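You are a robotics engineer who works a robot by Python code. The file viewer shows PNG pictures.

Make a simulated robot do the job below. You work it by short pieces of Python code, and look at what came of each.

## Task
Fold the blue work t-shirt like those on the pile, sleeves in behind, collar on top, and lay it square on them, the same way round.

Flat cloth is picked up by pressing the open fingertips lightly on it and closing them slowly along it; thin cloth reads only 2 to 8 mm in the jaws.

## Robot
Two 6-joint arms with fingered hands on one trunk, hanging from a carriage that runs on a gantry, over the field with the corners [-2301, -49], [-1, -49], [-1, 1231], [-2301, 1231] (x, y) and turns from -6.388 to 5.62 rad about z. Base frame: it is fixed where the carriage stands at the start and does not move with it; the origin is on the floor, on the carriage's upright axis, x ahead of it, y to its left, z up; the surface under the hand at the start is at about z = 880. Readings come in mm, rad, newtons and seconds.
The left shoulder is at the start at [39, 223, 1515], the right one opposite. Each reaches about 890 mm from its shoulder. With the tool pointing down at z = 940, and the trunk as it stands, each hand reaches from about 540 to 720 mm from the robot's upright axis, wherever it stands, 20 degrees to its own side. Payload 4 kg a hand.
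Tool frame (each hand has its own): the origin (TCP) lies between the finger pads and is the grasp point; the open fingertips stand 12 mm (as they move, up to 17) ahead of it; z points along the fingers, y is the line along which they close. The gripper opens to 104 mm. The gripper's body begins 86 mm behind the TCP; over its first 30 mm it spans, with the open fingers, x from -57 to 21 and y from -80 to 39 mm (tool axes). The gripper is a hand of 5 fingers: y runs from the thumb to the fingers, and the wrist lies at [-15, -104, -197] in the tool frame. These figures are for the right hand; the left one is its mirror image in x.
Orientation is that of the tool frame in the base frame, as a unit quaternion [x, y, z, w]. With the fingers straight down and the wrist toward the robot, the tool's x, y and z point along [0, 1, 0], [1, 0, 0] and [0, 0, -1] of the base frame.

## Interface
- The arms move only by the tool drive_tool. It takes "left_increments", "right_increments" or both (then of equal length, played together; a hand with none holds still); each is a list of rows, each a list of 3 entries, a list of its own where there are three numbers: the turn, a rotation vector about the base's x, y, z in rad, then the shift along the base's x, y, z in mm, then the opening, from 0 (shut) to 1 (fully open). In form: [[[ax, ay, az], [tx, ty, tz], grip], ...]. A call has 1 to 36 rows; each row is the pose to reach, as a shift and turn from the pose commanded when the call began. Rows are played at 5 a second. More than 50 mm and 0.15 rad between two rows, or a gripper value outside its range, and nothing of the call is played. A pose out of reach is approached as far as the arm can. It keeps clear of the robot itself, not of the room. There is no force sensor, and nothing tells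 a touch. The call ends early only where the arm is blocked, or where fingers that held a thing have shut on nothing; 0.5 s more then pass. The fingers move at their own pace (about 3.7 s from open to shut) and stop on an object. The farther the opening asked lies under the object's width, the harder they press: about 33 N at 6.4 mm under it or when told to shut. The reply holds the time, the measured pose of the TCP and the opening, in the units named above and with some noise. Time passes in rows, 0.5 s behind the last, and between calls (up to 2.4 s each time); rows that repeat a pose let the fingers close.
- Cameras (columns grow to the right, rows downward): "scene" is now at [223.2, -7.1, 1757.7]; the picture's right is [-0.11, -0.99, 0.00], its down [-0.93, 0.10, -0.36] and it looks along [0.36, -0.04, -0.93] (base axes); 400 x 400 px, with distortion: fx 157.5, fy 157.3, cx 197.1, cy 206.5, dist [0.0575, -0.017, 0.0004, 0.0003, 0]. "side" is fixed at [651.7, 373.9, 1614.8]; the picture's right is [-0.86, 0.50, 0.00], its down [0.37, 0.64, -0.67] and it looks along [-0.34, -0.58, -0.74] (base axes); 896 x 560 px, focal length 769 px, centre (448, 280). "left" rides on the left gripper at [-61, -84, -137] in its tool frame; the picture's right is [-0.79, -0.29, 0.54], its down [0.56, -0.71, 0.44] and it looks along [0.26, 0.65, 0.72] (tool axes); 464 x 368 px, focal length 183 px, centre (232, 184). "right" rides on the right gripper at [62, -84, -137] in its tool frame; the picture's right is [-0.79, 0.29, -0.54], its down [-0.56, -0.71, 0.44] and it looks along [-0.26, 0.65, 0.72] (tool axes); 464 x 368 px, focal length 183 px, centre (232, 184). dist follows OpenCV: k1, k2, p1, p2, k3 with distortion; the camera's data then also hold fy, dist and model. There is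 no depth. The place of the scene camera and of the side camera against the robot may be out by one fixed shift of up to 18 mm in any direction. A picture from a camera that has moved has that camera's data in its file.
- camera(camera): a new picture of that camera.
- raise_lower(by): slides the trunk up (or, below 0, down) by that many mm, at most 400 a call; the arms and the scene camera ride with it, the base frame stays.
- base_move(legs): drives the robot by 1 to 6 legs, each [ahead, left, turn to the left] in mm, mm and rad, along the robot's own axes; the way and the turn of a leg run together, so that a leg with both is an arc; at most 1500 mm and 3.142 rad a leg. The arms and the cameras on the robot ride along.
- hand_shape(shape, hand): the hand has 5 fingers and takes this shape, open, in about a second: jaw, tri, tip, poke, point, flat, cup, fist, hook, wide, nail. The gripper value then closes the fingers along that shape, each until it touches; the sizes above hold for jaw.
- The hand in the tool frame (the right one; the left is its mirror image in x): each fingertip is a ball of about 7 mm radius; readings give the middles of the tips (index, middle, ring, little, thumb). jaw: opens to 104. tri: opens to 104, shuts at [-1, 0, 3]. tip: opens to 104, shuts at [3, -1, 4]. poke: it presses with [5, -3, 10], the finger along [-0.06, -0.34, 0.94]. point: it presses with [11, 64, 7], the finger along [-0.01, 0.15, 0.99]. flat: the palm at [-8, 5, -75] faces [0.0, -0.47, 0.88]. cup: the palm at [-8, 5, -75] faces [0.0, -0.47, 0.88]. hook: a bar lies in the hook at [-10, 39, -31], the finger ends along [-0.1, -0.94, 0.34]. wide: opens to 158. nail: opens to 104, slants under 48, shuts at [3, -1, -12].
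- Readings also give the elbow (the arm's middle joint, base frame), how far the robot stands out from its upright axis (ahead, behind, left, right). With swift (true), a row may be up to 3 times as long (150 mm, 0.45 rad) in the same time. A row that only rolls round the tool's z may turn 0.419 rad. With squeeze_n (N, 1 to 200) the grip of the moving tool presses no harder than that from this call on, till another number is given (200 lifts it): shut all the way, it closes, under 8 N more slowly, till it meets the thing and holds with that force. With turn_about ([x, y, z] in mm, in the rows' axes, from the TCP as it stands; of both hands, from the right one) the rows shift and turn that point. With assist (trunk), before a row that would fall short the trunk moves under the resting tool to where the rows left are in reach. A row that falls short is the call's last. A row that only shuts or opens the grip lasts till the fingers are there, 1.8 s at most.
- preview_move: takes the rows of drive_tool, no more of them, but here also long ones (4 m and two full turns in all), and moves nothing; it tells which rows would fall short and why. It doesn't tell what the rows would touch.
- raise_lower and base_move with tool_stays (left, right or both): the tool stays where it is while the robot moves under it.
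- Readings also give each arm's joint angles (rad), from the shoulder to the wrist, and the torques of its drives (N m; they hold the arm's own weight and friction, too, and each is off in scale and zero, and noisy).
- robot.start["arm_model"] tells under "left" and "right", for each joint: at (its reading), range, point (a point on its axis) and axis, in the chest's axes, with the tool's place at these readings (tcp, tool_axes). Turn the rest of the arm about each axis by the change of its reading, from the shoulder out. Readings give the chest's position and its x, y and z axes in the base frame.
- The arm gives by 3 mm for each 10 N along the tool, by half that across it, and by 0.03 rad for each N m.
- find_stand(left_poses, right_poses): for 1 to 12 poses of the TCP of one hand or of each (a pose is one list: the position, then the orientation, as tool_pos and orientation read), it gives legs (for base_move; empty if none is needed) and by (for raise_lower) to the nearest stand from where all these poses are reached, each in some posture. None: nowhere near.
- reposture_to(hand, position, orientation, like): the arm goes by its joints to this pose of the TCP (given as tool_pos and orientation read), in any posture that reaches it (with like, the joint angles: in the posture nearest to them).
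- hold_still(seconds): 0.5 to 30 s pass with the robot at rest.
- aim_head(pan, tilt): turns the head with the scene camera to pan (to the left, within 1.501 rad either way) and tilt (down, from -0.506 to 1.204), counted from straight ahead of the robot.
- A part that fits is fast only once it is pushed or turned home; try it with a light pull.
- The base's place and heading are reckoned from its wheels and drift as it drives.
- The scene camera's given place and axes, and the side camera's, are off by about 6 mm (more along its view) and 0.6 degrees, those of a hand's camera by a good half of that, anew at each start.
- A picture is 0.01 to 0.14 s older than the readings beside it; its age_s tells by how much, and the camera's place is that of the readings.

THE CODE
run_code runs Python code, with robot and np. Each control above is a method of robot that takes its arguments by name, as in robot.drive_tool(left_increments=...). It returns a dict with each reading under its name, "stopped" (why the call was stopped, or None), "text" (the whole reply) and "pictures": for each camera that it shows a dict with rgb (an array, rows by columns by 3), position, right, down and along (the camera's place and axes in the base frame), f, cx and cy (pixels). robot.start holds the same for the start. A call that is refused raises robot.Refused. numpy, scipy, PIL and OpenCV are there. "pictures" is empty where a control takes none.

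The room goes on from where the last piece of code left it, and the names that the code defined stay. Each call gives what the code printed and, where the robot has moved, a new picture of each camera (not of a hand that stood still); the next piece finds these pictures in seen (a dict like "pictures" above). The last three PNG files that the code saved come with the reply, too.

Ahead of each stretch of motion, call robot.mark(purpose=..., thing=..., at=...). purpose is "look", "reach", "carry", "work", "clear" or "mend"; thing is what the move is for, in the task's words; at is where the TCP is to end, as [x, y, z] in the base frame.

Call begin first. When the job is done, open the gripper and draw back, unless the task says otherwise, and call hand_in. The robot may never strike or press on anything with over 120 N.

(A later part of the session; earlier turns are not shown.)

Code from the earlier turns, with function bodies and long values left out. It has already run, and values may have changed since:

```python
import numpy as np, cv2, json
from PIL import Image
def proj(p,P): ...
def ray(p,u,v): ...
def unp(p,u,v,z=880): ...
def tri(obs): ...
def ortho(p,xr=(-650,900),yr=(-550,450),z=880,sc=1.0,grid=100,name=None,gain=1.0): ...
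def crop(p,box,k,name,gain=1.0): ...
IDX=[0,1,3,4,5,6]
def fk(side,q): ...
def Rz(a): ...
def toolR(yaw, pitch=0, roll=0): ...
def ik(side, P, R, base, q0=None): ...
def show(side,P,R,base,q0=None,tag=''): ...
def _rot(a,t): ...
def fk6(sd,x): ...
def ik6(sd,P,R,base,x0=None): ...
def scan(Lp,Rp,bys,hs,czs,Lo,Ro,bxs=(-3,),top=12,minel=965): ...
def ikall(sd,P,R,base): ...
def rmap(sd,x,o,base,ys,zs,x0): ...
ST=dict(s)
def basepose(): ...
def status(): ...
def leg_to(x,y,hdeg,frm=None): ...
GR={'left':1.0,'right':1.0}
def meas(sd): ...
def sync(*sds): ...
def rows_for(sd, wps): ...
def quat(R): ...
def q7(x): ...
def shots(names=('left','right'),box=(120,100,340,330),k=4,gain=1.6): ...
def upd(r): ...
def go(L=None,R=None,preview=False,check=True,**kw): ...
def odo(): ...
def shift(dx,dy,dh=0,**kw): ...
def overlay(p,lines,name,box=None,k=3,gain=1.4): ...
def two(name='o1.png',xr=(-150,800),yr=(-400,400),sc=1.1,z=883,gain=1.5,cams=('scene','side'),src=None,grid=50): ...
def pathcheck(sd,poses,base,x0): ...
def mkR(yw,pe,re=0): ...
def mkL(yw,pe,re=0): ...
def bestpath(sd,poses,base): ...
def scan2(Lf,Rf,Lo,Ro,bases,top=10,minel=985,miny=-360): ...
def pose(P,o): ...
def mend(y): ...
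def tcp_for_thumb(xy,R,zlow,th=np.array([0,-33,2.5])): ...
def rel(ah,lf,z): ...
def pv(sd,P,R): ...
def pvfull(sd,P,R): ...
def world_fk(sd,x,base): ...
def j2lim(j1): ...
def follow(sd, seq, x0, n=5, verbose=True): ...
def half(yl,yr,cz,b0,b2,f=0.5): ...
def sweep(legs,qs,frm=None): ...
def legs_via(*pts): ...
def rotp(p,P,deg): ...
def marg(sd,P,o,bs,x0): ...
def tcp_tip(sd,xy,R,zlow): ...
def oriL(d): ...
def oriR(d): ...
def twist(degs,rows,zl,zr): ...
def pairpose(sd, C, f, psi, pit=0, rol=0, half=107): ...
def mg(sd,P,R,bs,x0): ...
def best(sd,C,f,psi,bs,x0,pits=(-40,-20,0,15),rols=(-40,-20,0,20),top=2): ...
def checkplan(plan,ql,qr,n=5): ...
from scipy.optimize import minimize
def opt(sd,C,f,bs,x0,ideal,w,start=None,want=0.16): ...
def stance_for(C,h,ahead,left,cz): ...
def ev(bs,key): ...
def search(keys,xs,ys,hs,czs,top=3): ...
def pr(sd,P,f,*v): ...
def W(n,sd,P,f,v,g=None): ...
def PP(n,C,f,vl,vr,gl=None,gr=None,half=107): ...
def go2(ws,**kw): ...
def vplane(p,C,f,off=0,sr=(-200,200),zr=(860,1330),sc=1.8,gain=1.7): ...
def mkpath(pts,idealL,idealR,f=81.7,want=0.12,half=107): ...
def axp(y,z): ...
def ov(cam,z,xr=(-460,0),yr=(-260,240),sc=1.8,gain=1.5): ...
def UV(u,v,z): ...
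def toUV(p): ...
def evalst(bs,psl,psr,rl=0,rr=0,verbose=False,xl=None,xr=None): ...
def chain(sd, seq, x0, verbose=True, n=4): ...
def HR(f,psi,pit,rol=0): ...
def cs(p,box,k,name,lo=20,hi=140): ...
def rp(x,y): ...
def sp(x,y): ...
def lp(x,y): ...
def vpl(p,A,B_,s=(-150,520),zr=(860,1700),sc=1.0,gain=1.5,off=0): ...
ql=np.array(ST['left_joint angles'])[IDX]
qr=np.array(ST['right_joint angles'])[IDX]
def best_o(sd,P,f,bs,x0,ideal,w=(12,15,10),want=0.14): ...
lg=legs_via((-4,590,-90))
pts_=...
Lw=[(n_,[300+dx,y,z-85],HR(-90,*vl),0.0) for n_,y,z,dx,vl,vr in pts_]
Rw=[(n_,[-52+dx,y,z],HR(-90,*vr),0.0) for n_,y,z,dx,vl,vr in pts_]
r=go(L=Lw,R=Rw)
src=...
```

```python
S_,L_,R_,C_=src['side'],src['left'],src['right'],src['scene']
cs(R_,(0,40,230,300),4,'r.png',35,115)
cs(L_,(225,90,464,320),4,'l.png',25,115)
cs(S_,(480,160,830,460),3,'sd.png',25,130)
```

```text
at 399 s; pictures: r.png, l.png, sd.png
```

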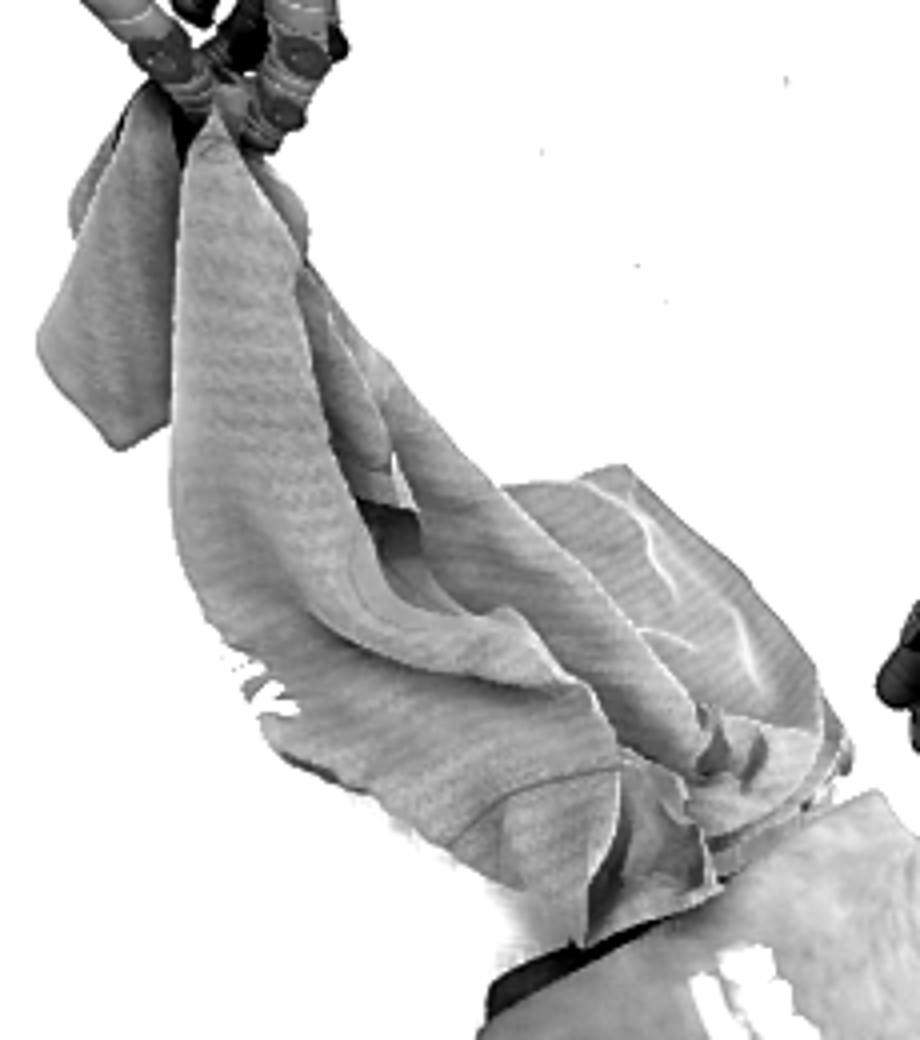

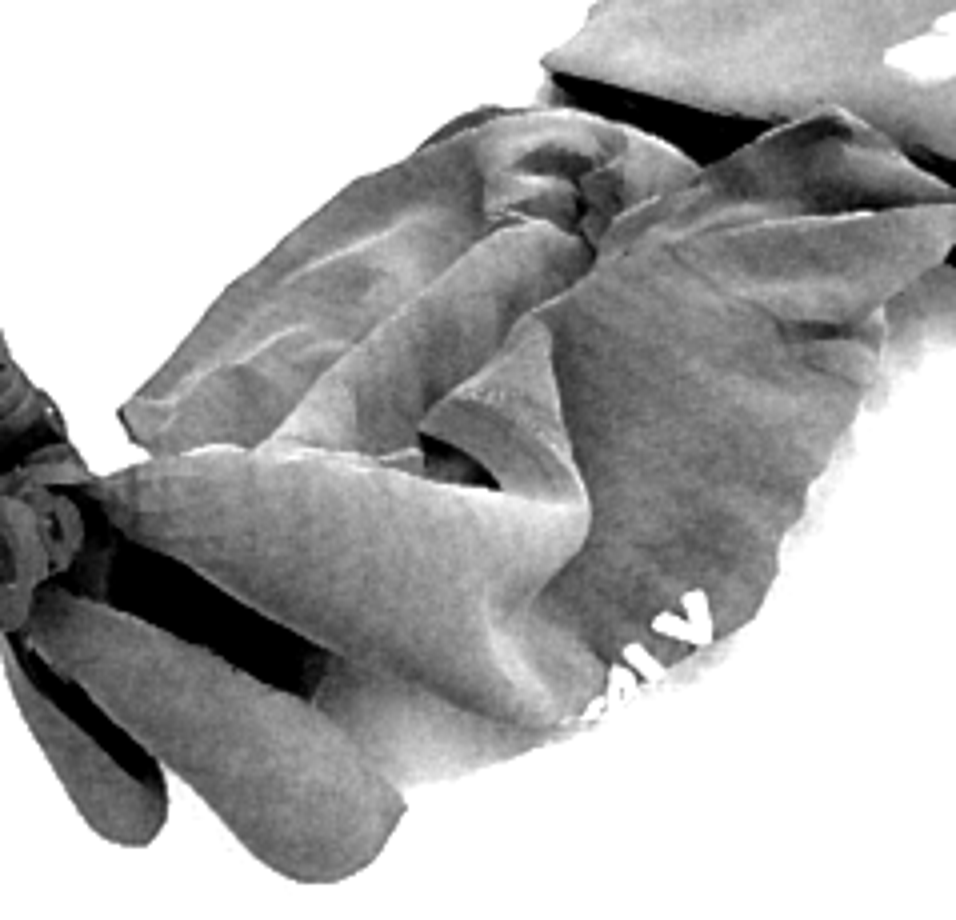

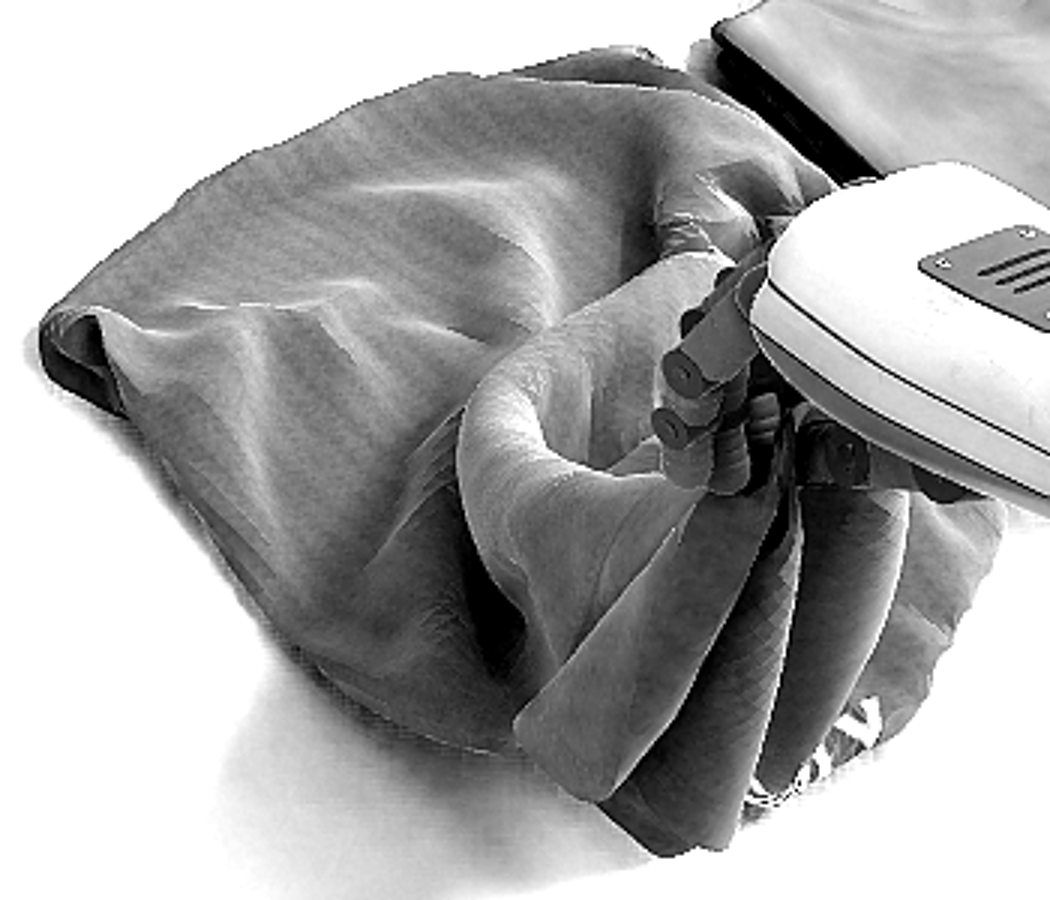

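```python
def rp(x,y): return (R_,x/4,40+y/4)
def lp(x,y): return (L_,225+x/4,90+y/4)
for nm,a_,b2 in [('armhole top',(622,765),(662,240)),('shoulder kink',(575,682),(535,315)),('collar tip A',(510,607),(420,430)),('seam low',(452,842),(850,375)),('seam mid',(510,795),(760,305)),('sleeve tip',(716,885),(838,110)),('cuff low',(583,940),(956,205)),('back roll end',(700,745),(575,235))]:
    X,e=tri([rp(*a_),lp(*b2)]);print(nm,X,e)
Image.fromarray(np.hstack([ortho(L_,xr=(-120,140),yr=(-130,160),z=915,sc=3,gain=2,grid=50),ortho(R_,xr=(-120,140),yr=(-130,160),z=915,sc=3,gain=2,grid=50)])).save('o2.png')
```

```text
armhole top [  6.2  30.2 937.3] [5.1, 5.1]
shoulder kink [ 66.5  26.1 941.6] [3.7, 3.7]
collar tip A [138.5  25.1 925.9] [5.3, 5.3]
seam low [ 16.9 113.7 911.2] [2.5, 2.5]
seam mid [ 19.3  88.1 937.3] [0.4, 0.4]
sleeve tip [-84.3  23.2 931.6] [7.8, 7.8]
cuff low [-63.8  85.  912.4] [1.7, 1.7]
back roll end [  0.9 -36.9 910.1] [12.6, 12.6]
at 399 s; pictures: o2.png
```

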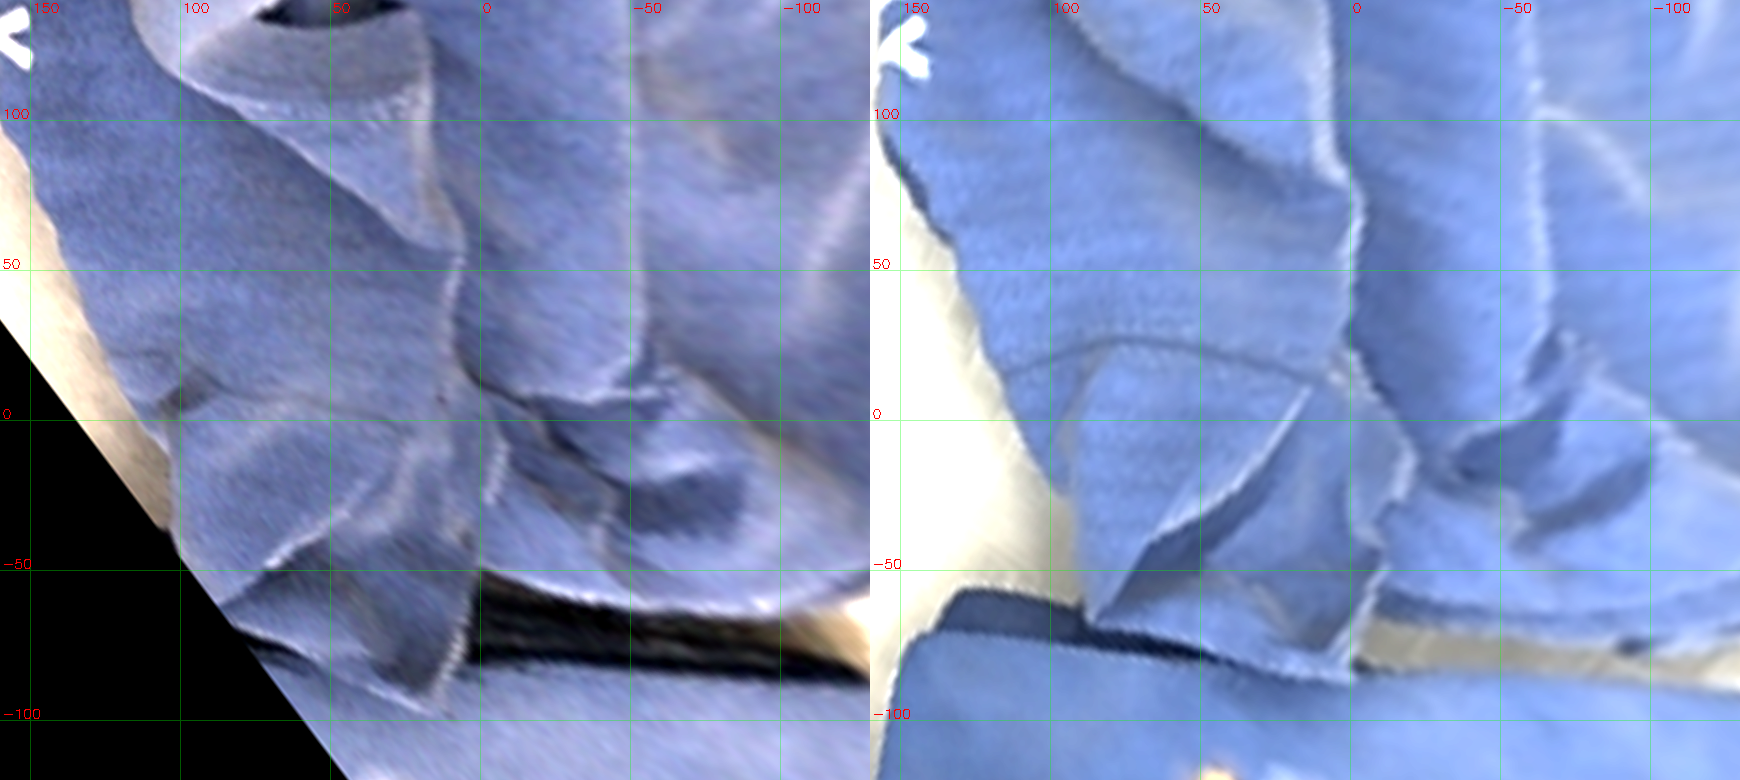

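```python
sync();ql=np.array(ST['left_joint angles'])[IDX];qr=np.array(ST['right_joint angles'])[IDX]
PLm,RLm=meas('left')
for bs in [(-1,591,-89.7,1621),(-1,591,-89.7,1500),(-1,591,-89.7,1450),(-1,591,-82,1500),(-1,591,-82,1450),(-1,560,-80,1470)]:
    print(bs,'left',round(mg('left',PLm,RLm,bs,ql)[0],2),[ (o,round(mg('right',[12,34,933],toolR(*o),bs,qr)[0],2)) for o in [(-60,-30,10),(-60,-30,20),(-50,-30,10),(-70,-25,20),(-50,-20,0)]])
```

```text
(-1, 591, -89.7, 1621) left 0.33 [((-60, -30, 10), np.float64(-1.53)), ((-60, -30, 20), np.float64(-1.45)), ((-50, -30, 10), np.float64(-1.57)), ((-70, -25, 20), np.float64(-1.23)), ((-50, -20, 0), np.float64(-1.46))]
(-1, 591, -89.7, 1500) left 0.16 [((-60, -30, 10), np.float64(-0.93)), ((-60, -30, 20), np.float64(-0.82)), ((-50, -30, 10), np.float64(-1.12)), ((-70, -25, 20), np.float64(-0.37)), ((-50, -20, 0), np.float64(-1.19))]
(-1, 591, -89.7, 1450) left 0.06 [((-60, -30, 10), np.float64(-0.89)), ((-60, -30, 20), np.float64(-0.41)), ((-50, -30, 10), np.float64(-0.86)), ((-70, -25, 20), np.float64(0.02)), ((-50, -20, 0), np.float64(-1.29))]
(-1, 591, -82, 1500) left -0.16 [((-60, -30, 10), np.float64(-0.64)), ((-60, -30, 20), np.float64(-1.93)), ((-50, -30, 10), np.float64(-0.62)), ((-70, -25, 20), np.float64(0.13)), ((-50, -20, 0), np.float64(-1.0))]
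(-1, 591, -82, 1450) left -0.23 [((-60, -30, 10), np.float64(-0.72)), ((-60, -30, 20), np.float64(0.08)), ((-50, -30, 10), np.float64(-0.71)), ((-70, -25, 20), np.float64(0.09)), ((-50, -20, 0), np.float64(-1.05))]
(-1, 560, -80, 1470) left -0.34 [((-60, -30, 10), np.float64(-0.7)), ((-60, -30, 20), np.float64(0.09)), ((-50, -30, 10), np.float64(-0.69)), ((-70, -25, 20), np.float64(0.07)), ((-50, -20, 0), np.float64(-1.03))]
at 399 s; pictures: none, as the robot has not moved
```

```python
for bs in [(-1,by_,h_,cz) for by_ in (520,480,440) for h_ in (-90,-84) for cz in (1450,1500)]:
    row=[]
    for o in [(-60,-30,10),(-60,-30,20),(-70,-28,20),(-65,-22,15)]:
        m,x,W_=mg('right',[12,34,933],toolR(*o),bs,[0.5,0,1.2,-2.7,1.5,2.6]);row.append((round(m,2),x[[1,2,3,4]].round(2).tolist()))
    print(bs,row)
```

```text
(-1, 520, -90, 1450) [(np.float64(-1.19), [-0.25, 1.1, -2.86, 1.55]), (np.float64(-0.52), [-0.19, 0.92, -2.86, 1.5]), (np.float64(-0.49), [-0.18, 1.06, -2.86, 1.46]), (np.float64(-0.73), [-0.21, 1.2, -2.86, 1.44])]
(-1, 520, -90, 1500) [(np.float64(-1.12), [-0.23, 0.87, -2.86, 1.36]), (np.float64(-0.43), [-0.17, 0.64, -2.86, 1.29]), (np.float64(-0.41), [-0.16, 0.84, -2.86, 1.28]), (np.float64(-0.64), [-0.19, 1.0, -2.86, 1.26])]
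(-1, 520, -84, 1450) [(np.float64(-0.95), [-0.16, 1.2, -2.86, 1.58]), (np.float64(0.01), [-0.09, 1.05, -2.85, 1.54]), (np.float64(0.02), [-0.08, 1.18, -2.84, 1.49]), (np.float64(-0.48), [-0.11, 1.3, -2.86, 1.45])]
(-1, 520, -84, 1500) [(np.float64(-0.91), [-0.14, 1.0, -2.86, 1.4]), (np.float64(0.02), [-0.08, 0.83, -2.84, 1.36]), (np.float64(0.04), [-0.07, 0.98, -2.83, 1.32]), (np.float64(-0.43), [-0.1, 1.12, -2.86, 1.29])]
(-1, 480, -90, 1450) [(np.float64(-1.31), [-0.28, 1.32, -2.86, 1.63]), (np.float64(-0.62), [-0.21, 1.16, -2.86, 1.59]), (np.float64(-0.58), [-0.2, 1.27, -2.86, 1.54]), (np.float64(-0.82), [-0.24, 1.4, -2.86, 1.5])]
(-1, 480, -90, 1500) [(np.float64(-1.24), [-0.25, 1.13, -2.86, 1.46]), (np.float64(-0.55), [-0.19, 0.95, -2.86, 1.42]), (np.float64(-0.51), [-0.18, 1.08, -2.86, 1.37]), (np.float64(-0.74), [-0.21, 1.21, -2.86, 1.33])]
(-1, 480, -84, 1450) [(np.float64(-1.05), [-0.18, 1.39, -2.86, 1.64]), (np.float64(-0.34), [-0.11, 1.25, -2.86, 1.61]), (np.float64(0.0), [-0.1, 1.36, -2.86, 1.55]), (np.float64(-0.56), [-0.13, 1.47, -2.86, 1.5])]
(-1, 480, -84, 1500) [(np.float64(-1.0), [-0.17, 1.22, -2.86, 1.48]), (np.float64(0.0), [-0.1, 1.07, -2.86, 1.44]), (np.float64(0.01), [-0.09, 1.18, -2.85, 1.39]), (np.float64(-0.5), [-0.12, 1.3, -2.86, 1.34])]
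(-1, 440, -90, 1450) [(np.float64(-1.43), [-0.32, 1.52, -2.86, 1.68]), (np.float64(-0.72), [-0.23, 1.35, -2.86, 1.66]), (np.float64(-0.67), [-0.23, 1.45, -2.86, 1.59]), (np.float64(-0.91), [-0.27, 1.56, -2.86, 1.54])]
(-1, 440, -90, 1500) [(np.float64(-1.35), [-0.28, 1.34, -2.86, 1.52]), (np.float64(-0.65), [-0.21, 1.17, -2.86, 1.49]), (np.float64(-0.59), [-0.2, 1.27, -2.86, 1.43]), (np.float64(-0.82), [-0.23, 1.39, -2.86, 1.38])]
(-1, 440, -84, 1450) [(np.float64(-1.16), [-0.22, 1.56, -2.86, 1.69]), (np.float64(-0.42), [-0.13, 1.43, -2.86, 1.66]), (np.float64(-0.38), [-0.12, 1.52, -2.86, 1.58]), (np.float64(-0.65), [-0.16, 1.62, -2.86, 1.53])]
(-1, 440, -84, 1500) [(np.float64(-1.1), [-0.19, 1.4, -2.86, 1.52]), (np.float64(-0.38), [-0.12, 1.25, -2.86, 1.5]), (np.float64(-0.33), [-0.11, 1.35, -2.86, 1.43]), (np.float64(-0.58), [-0.14, 1.45, -2.86, 1.37])]
at 399 s; pictures: none, as the robot has not moved
```

```python
for bs in [(-1,520,-76,1500),(-1,500,-74,1500),(-1,500,-74,1470),(-1,480,-72,1500)]:
    row=[]
    for o in [(-50,-28,12),(-55,-28,18),(-60,-28,18),(-60,-22,12)]:
        m,x,W_=mg('right',[12,34,933],toolR(*o),bs,[0.5,0,1.2,-2.7,1.5,2.6]);row.append((round(m,2),x[[1,2,3,4]].round(2).tolist()))
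    print(bs,row);print(world_fk('left',ql,bs)[0].round(),world_fk('right',qr,bs)[0].round())
```

```text
(-1, 520, -76, 1500) [(np.float64(-0.38), [-0.01, 1.1, -2.86, 1.43]), (np.float64(0.11), [0.03, 1.03, -2.76, 1.4]), (np.float64(0.11), [0.04, 1.07, -2.75, 1.39]), (np.float64(0.01), [0.01, 1.25, -2.85, 1.33])]
[ 349.  158. 1023.] [   6.   75. 1109.]
(-1, 500, -74, 1500) [(np.float64(-0.32), [0.02, 1.22, -2.86, 1.46]), (np.float64(0.13), [0.06, 1.16, -2.73, 1.43]), (np.float64(0.13), [0.07, 1.2, -2.73, 1.41]), (np.float64(0.03), [0.04, 1.36, -2.83, 1.35])]
[ 361.  150. 1023.] [  22.   56. 1109.]
(-1, 500, -74, 1470) [(np.float64(-0.32), [0.02, 1.33, -2.86, 1.56]), (np.float64(0.13), [0.07, 1.27, -2.73, 1.53]), (np.float64(0.11), [0.07, 1.3, -2.73, 1.51]), (np.float64(0.03), [0.04, 1.45, -2.83, 1.44])]
[361. 150. 993.] [  22.   56. 1079.]
(-1, 480, -72, 1500) [(np.float64(0.02), [0.04, 1.33, -2.85, 1.48]), (np.float64(0.16), [0.09, 1.28, -2.71, 1.45]), (np.float64(0.11), [0.09, 1.31, -2.71, 1.43]), (np.float64(0.05), [0.07, 1.45, -2.82, 1.36])]
[ 373.  143. 1023.] [  37.   37. 1109.]
at 399 s; pictures: none, as the robot has not moved
```

```python
robot.mark(purpose='mend',thing='blue work t-shirt, fallen shoulder',at=[10,10,1000])
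upd(robot.base_move(legs=legs_via((-3,500,-74))));upd(robot.raise_lower(by=-121));sync();GR['right']=0.0
Rs_=toolR(-60,-26,18)
r=go(R=[(10,[6,12,1005],Rs_,0.55)])
if r:
    status();src={k:robot.camera(camera=k)['pictures'][k] for k in ('scene','side','left','right')}
    S_,L_,R_,C_=src['side'],src['left'],src['right'],src['scene']
    cs(R_,(30,90,310,368),4,'r.png',35,115)
    cs(L_,(250,0,464,220),4,'l.png',25,115)
    cs(S_,(560,160,860,420),3,'sd.png',25,130)
```

```text
right cmd [   6.   12. 1005.] meas-cmd [ 0.5  0.  -0.1] rot err [ 0.001 -0.005  0.001] open 51.8
left [357.5, 152.4, 1023.7] open 4.0 q [-0.272 -0.028  2.047  0.08  -0.871 -0.182] elbow [194.0, 583.0, 1161.0] tq [ 3.86 -1.02  9.71 -0.77  0.95  0.  ]
right [6.5, 12.0, 1004.9] open 51.8 q [ 0.325  0.099  1.36  -2.693  1.571  2.927] elbow [-203.0, 260.0, 1186.0] tq [18.49  1.97  5.18  1.69 -0.09 -0.13]
base [0.3, 502.6, -1.294] chest [-4.5, 502.1, 1500.6] t 405.4
at 405 s; pictures: scene, right, left, side, r.png, l.png, sd.png
```

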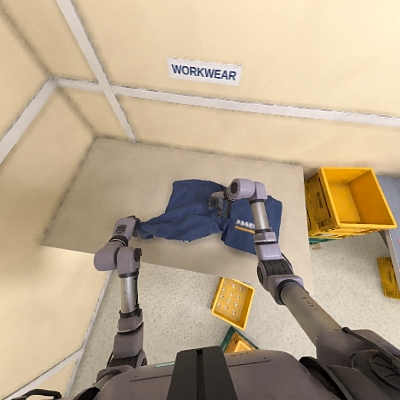

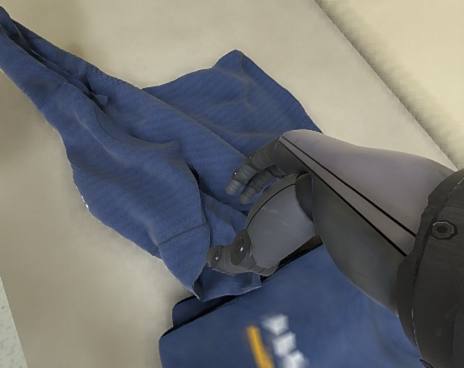

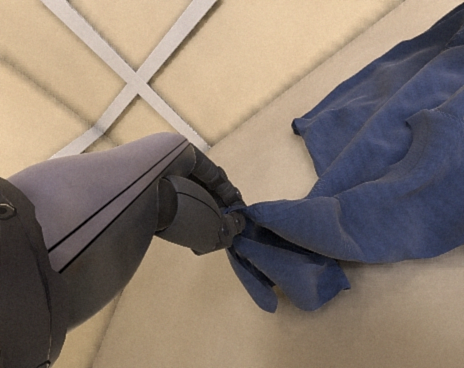

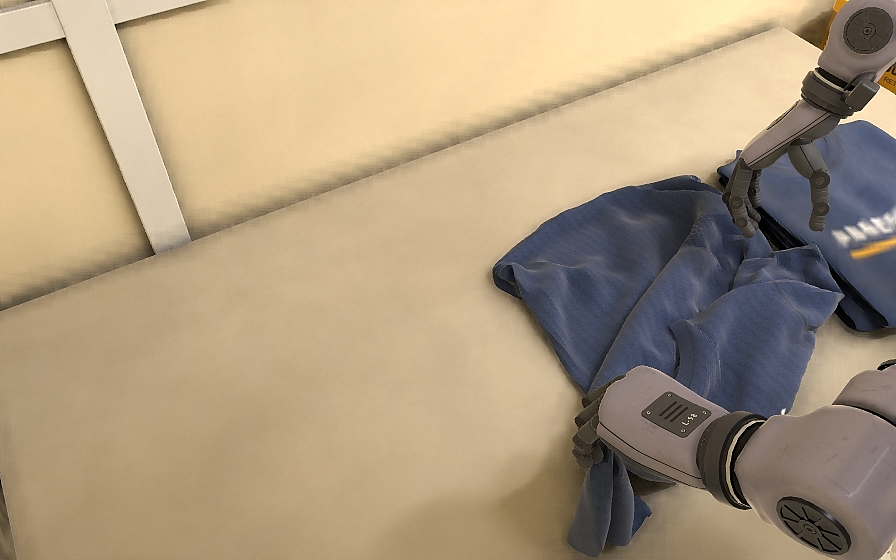

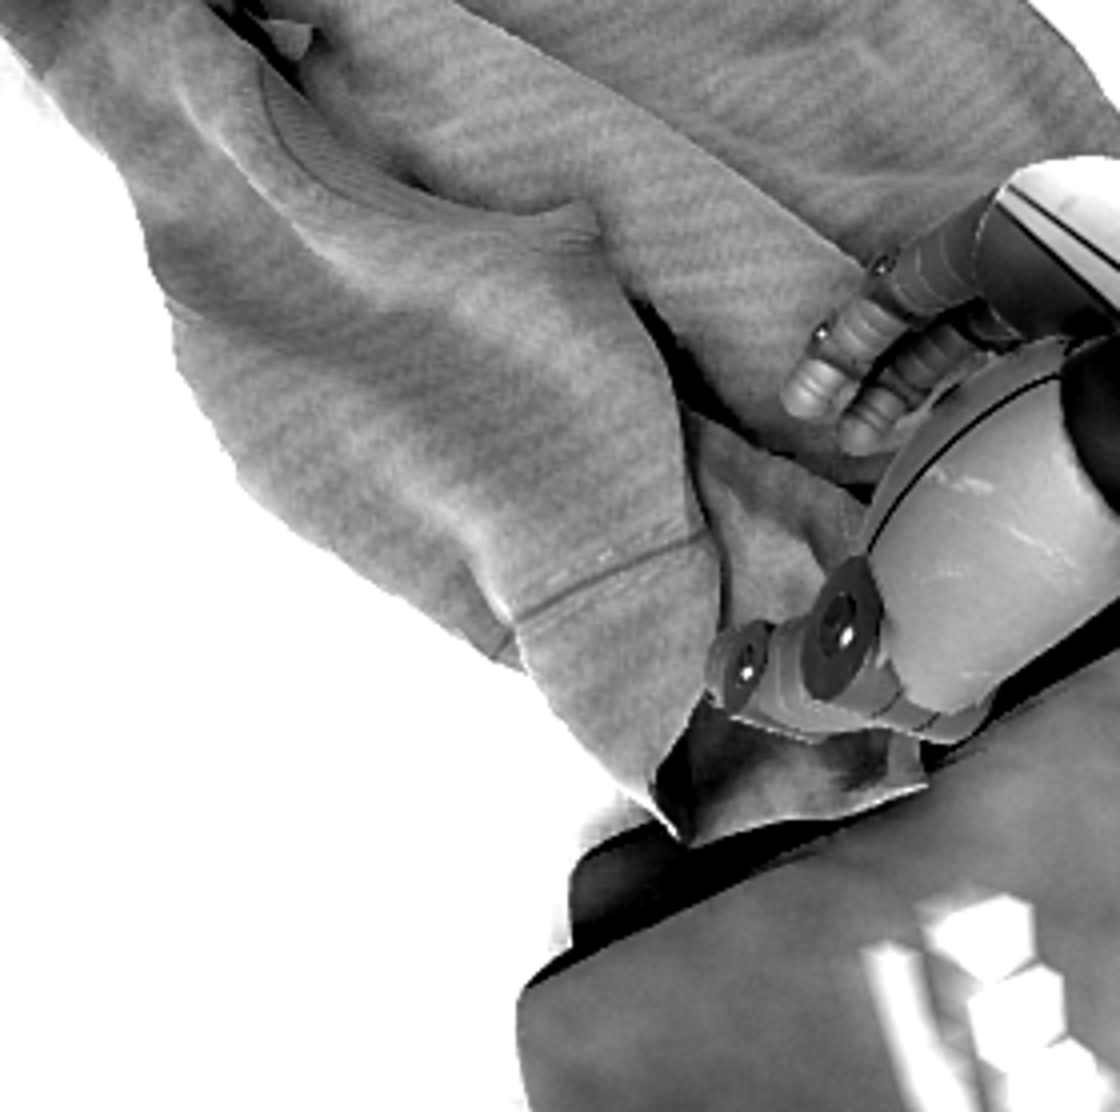

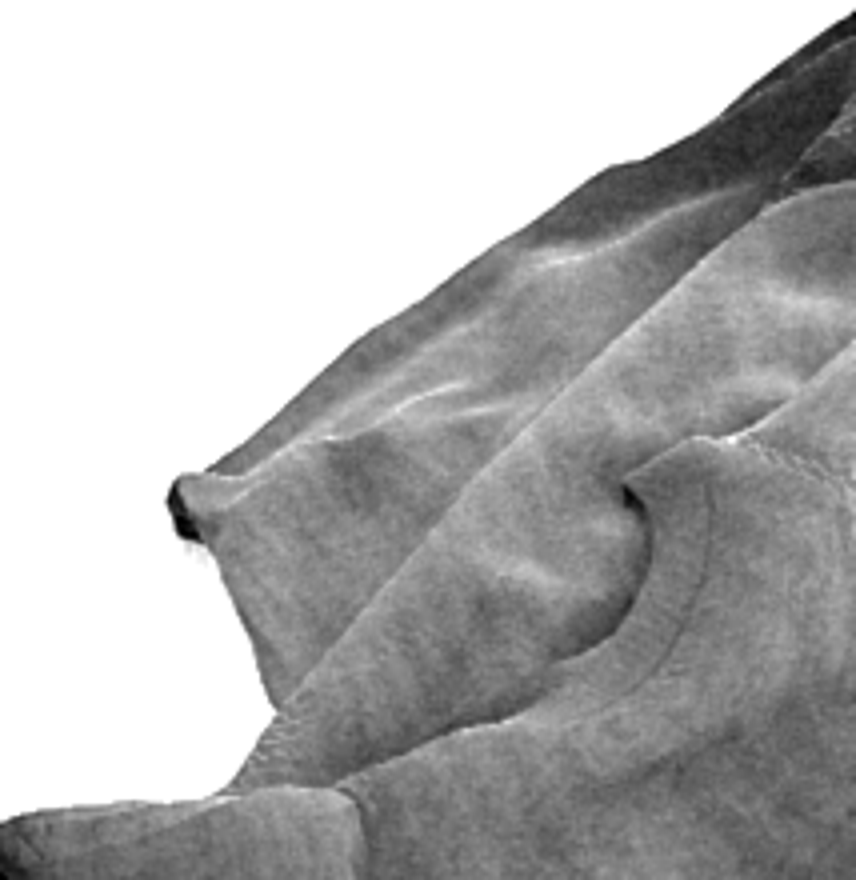

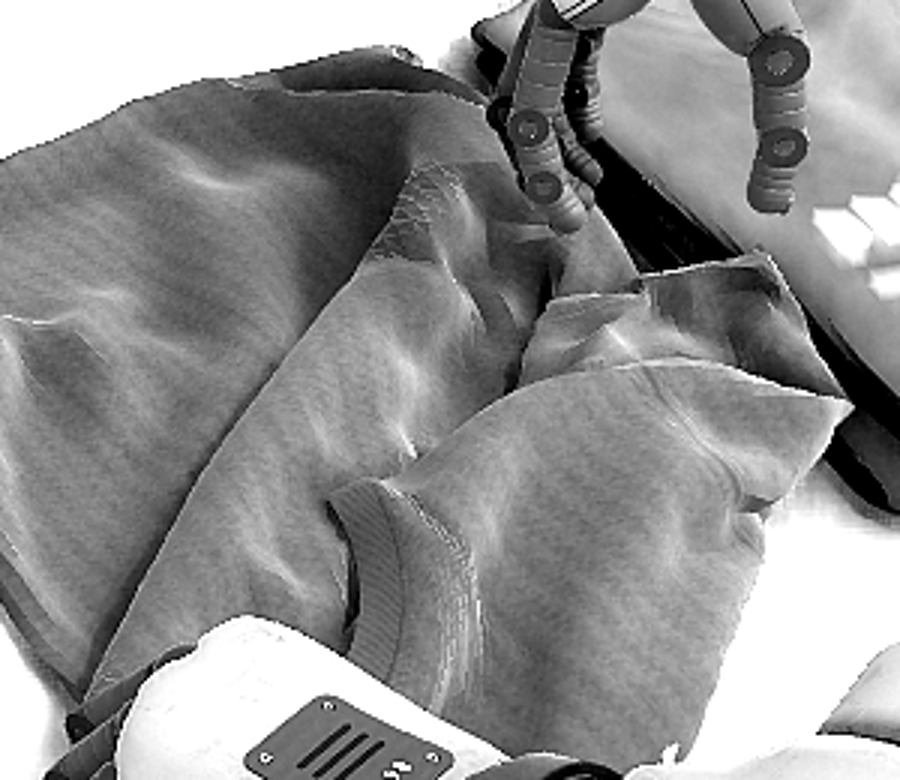

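```python
def rp(x,y): return (R_,30+x/4,90+y/4)
def sp(x,y): return (S_,560+x/3,160+y/3)
for nm,a_,b2 in [('armhole top',(706,538),(636,367)),('collar tip',(590,203),(328,497)),('sleeve end enters',(685,408),(518,385)),('sleeve ridge',(810,550),(600,335)),('seam low',(515,622),(740,485)),('fold tip',(690,842),(850,405)),('cuff tip',(925,787),(765,255))]:
    X,e=tri([rp(*a_),sp(*b2)]);print(nm,X,e)
print(ST['right_fingertips'])
Pm,Rm=meas('right');print((np.array(ST['right_fingertips'])@Rm.T).round())
```

```text
armhole top [ 15.4  36.9 934.3] [4.1, 4.1]
collar tip [149.6  16.2 915.1] [3.8, 3.8]
sleeve end enters [ 58.3  20.7 930.9] [1.7, 1.7]
sleeve ridge [ -4.8   7.1 913.9] [3.4, 3.4]
seam low [ 22.4  99.3 929.8] [3.4, 3.4]
fold tip [-64.9  85.2 910.8] [3.2, 3.2]
cuff tip [-87.2  13.6 924. ] [4.4, 4.4]
[[8.6, 34.1, 3.7], [-9.7, 35.3, 3.4], [-28.4, 34.9, 0.4], [-49.7, 35.8, -12.0], [0.7, -35.0, 3.6]]
[[ 27. -18. -15.]
 [ 12. -28. -21.]
 [ -3. -38. -24.]
 [-21. -55. -20.]
 [-19.  27.  12.]]
at 405 s; pictures: none, as the robot has not moved
```

```python
b=basepose();qr=np.array(ST['right_joint angles'])[IDX]
Rs_=toolR(-68,-25,19)
print([round(mg('right',P,Rs_,b,qr)[0],2) for P in ([0,18,933],[20,60,932])])
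robot.mark(purpose='mend',thing='blue work t-shirt, fallen shoulder',at=[18,60,934])
r=go(R=[(4,[0,16,950],Rs_,0.52),(6,[1,19,934],Rs_,0.52),(12,[18,58,931],Rs_,0.52)])
if r:
    src={k:robot.camera(camera=k)['pictures'][k] for k in ('side','right')}
    crop(src['right'],(110,110,330,330),4,'r.png',1.8);crop(src['side'],(680,160,896,380),4,'sd.png',1.8)
```

```text
[np.float64(0.03), np.float64(-0.31)]
right cmd [ 18.  58. 931.] meas-cmd [ 0.9  0.6 -1.3] rot err [ 0.001  0.003 -0.   ] open 54.7
at 409 s; pictures: scene, right, side, r.png, sd.png
```

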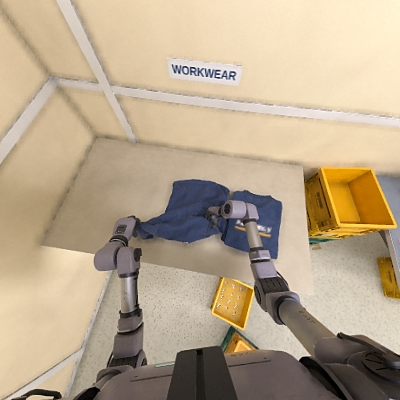

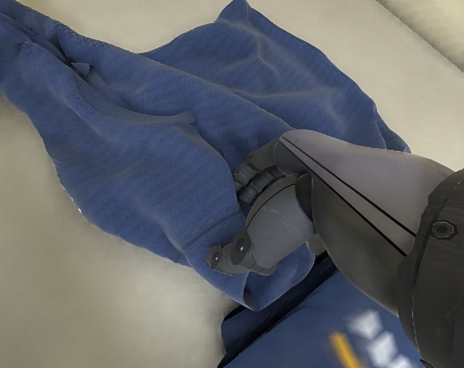

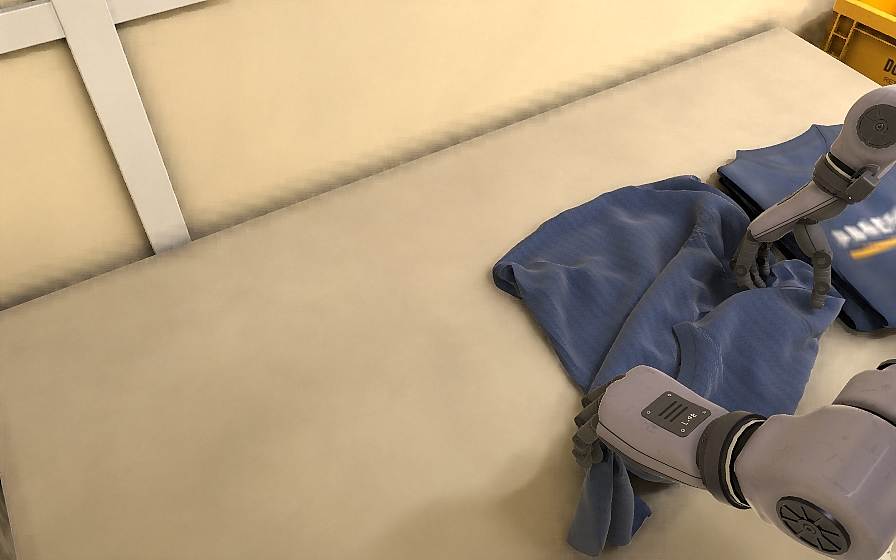

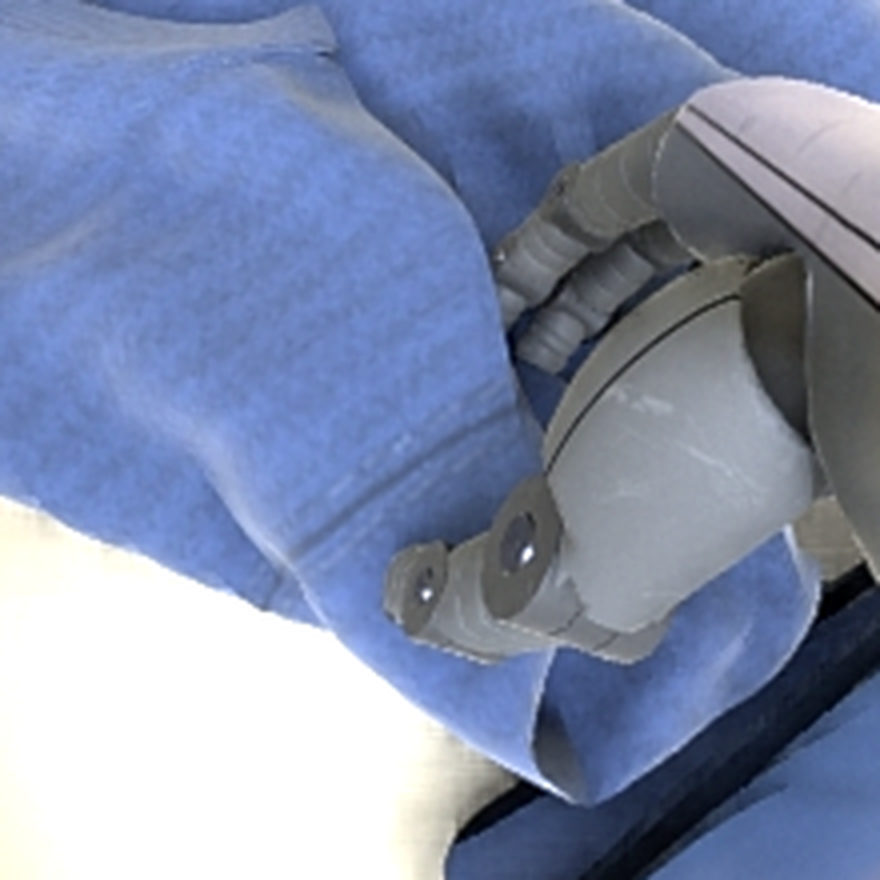

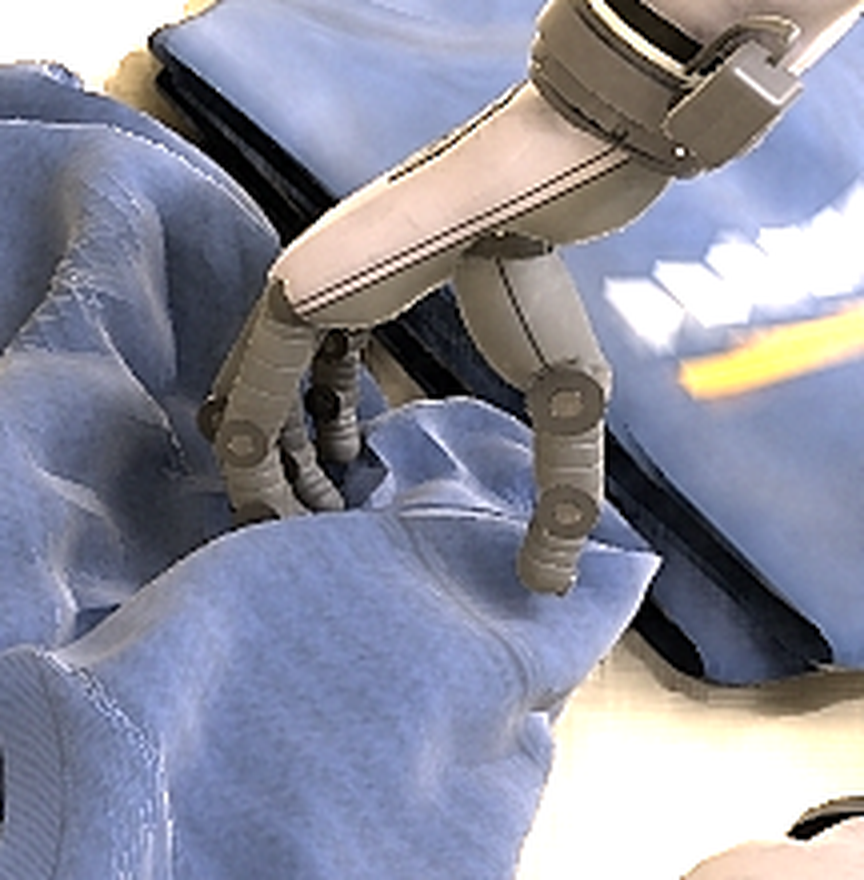

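```python
S_,R_=src['side'],src['right']
X,e=tri([(R_,238.8,211.3),(S_,778.8,288.8)]);Pm,Rm=meas('right');print(X,e,Rm.T@(X-Pm))
print(proj(R_,Pm),proj(S_,Pm))
for nm,t in (('thumb',4),('index',0)):
    P=Pm+Rm@np.array(ST['right_fingertips'][t]);print(nm,P.round(),(proj(S_,P)-[680,160])*4,(proj(R_,P)-[110,110])*4)
print(np.array(ST['right_joint angles'])[IDX])
```

```text
[ 19.5  51.  939.5] [3.3, 3.3] [  1.00642504   2.3328725  -12.15338696]
[229.53330613 221.08981989] [779.01356331 296.50358574]
thumb [  2.  88. 942.] [528.33099033 563.13720037] [421.27297983 596.33953437]
index [ 43.  37. 916.] [268.2137147  558.95031613] [483.23865567 323.5389777 ]
[ 0.154  0.051  1.347 -2.735  1.337  3.005]
at 409 s; pictures: none, as the robot has not moved
```

```python
Rs2=toolR(-62,-20,17)
robot.mark(purpose='mend',thing='blue work t-shirt, fallen shoulder',at=[20,62,1010])
r=go(R=[(11,[21,65,929],Rs2,0.0),(14,[21,65,930],Rs2,0.0)])
if r and ST['right_opening']>0.8:
    r=go(R=[(8,[15,62,1010],toolR(-56,-3,10),0.0)])
print(ST['right_fingertips'])
src={k:robot.camera(camera=k)['pictures'][k] for k in ('side','right')}
crop(src['right'],(60,90,330,360),4,'r.png',1.8);crop(src['side'],(640,140,896,400),4,'sd.png',1.8)
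```

```text
right cmd [ 21.  65. 930.] meas-cmd [ 0.7  0.7 -0.6] rot err [ 0.003 -0.001 -0.003] open 7.4
right cmd [  15.   62. 1010.] meas-cmd [ 0.9  0.2 -0.6] rot err [0.004 0.003 0.004] open 5.6
[[6.4, 11.7, 3.7], [-9.7, 13.3, 3.8], [-26.5, 5.7, 0.9], [-44.2, 6.2, -12.8], [1.0, -1.9, 0.1]]
at 415 s; pictures: scene, right, side, r.png, sd.png
```

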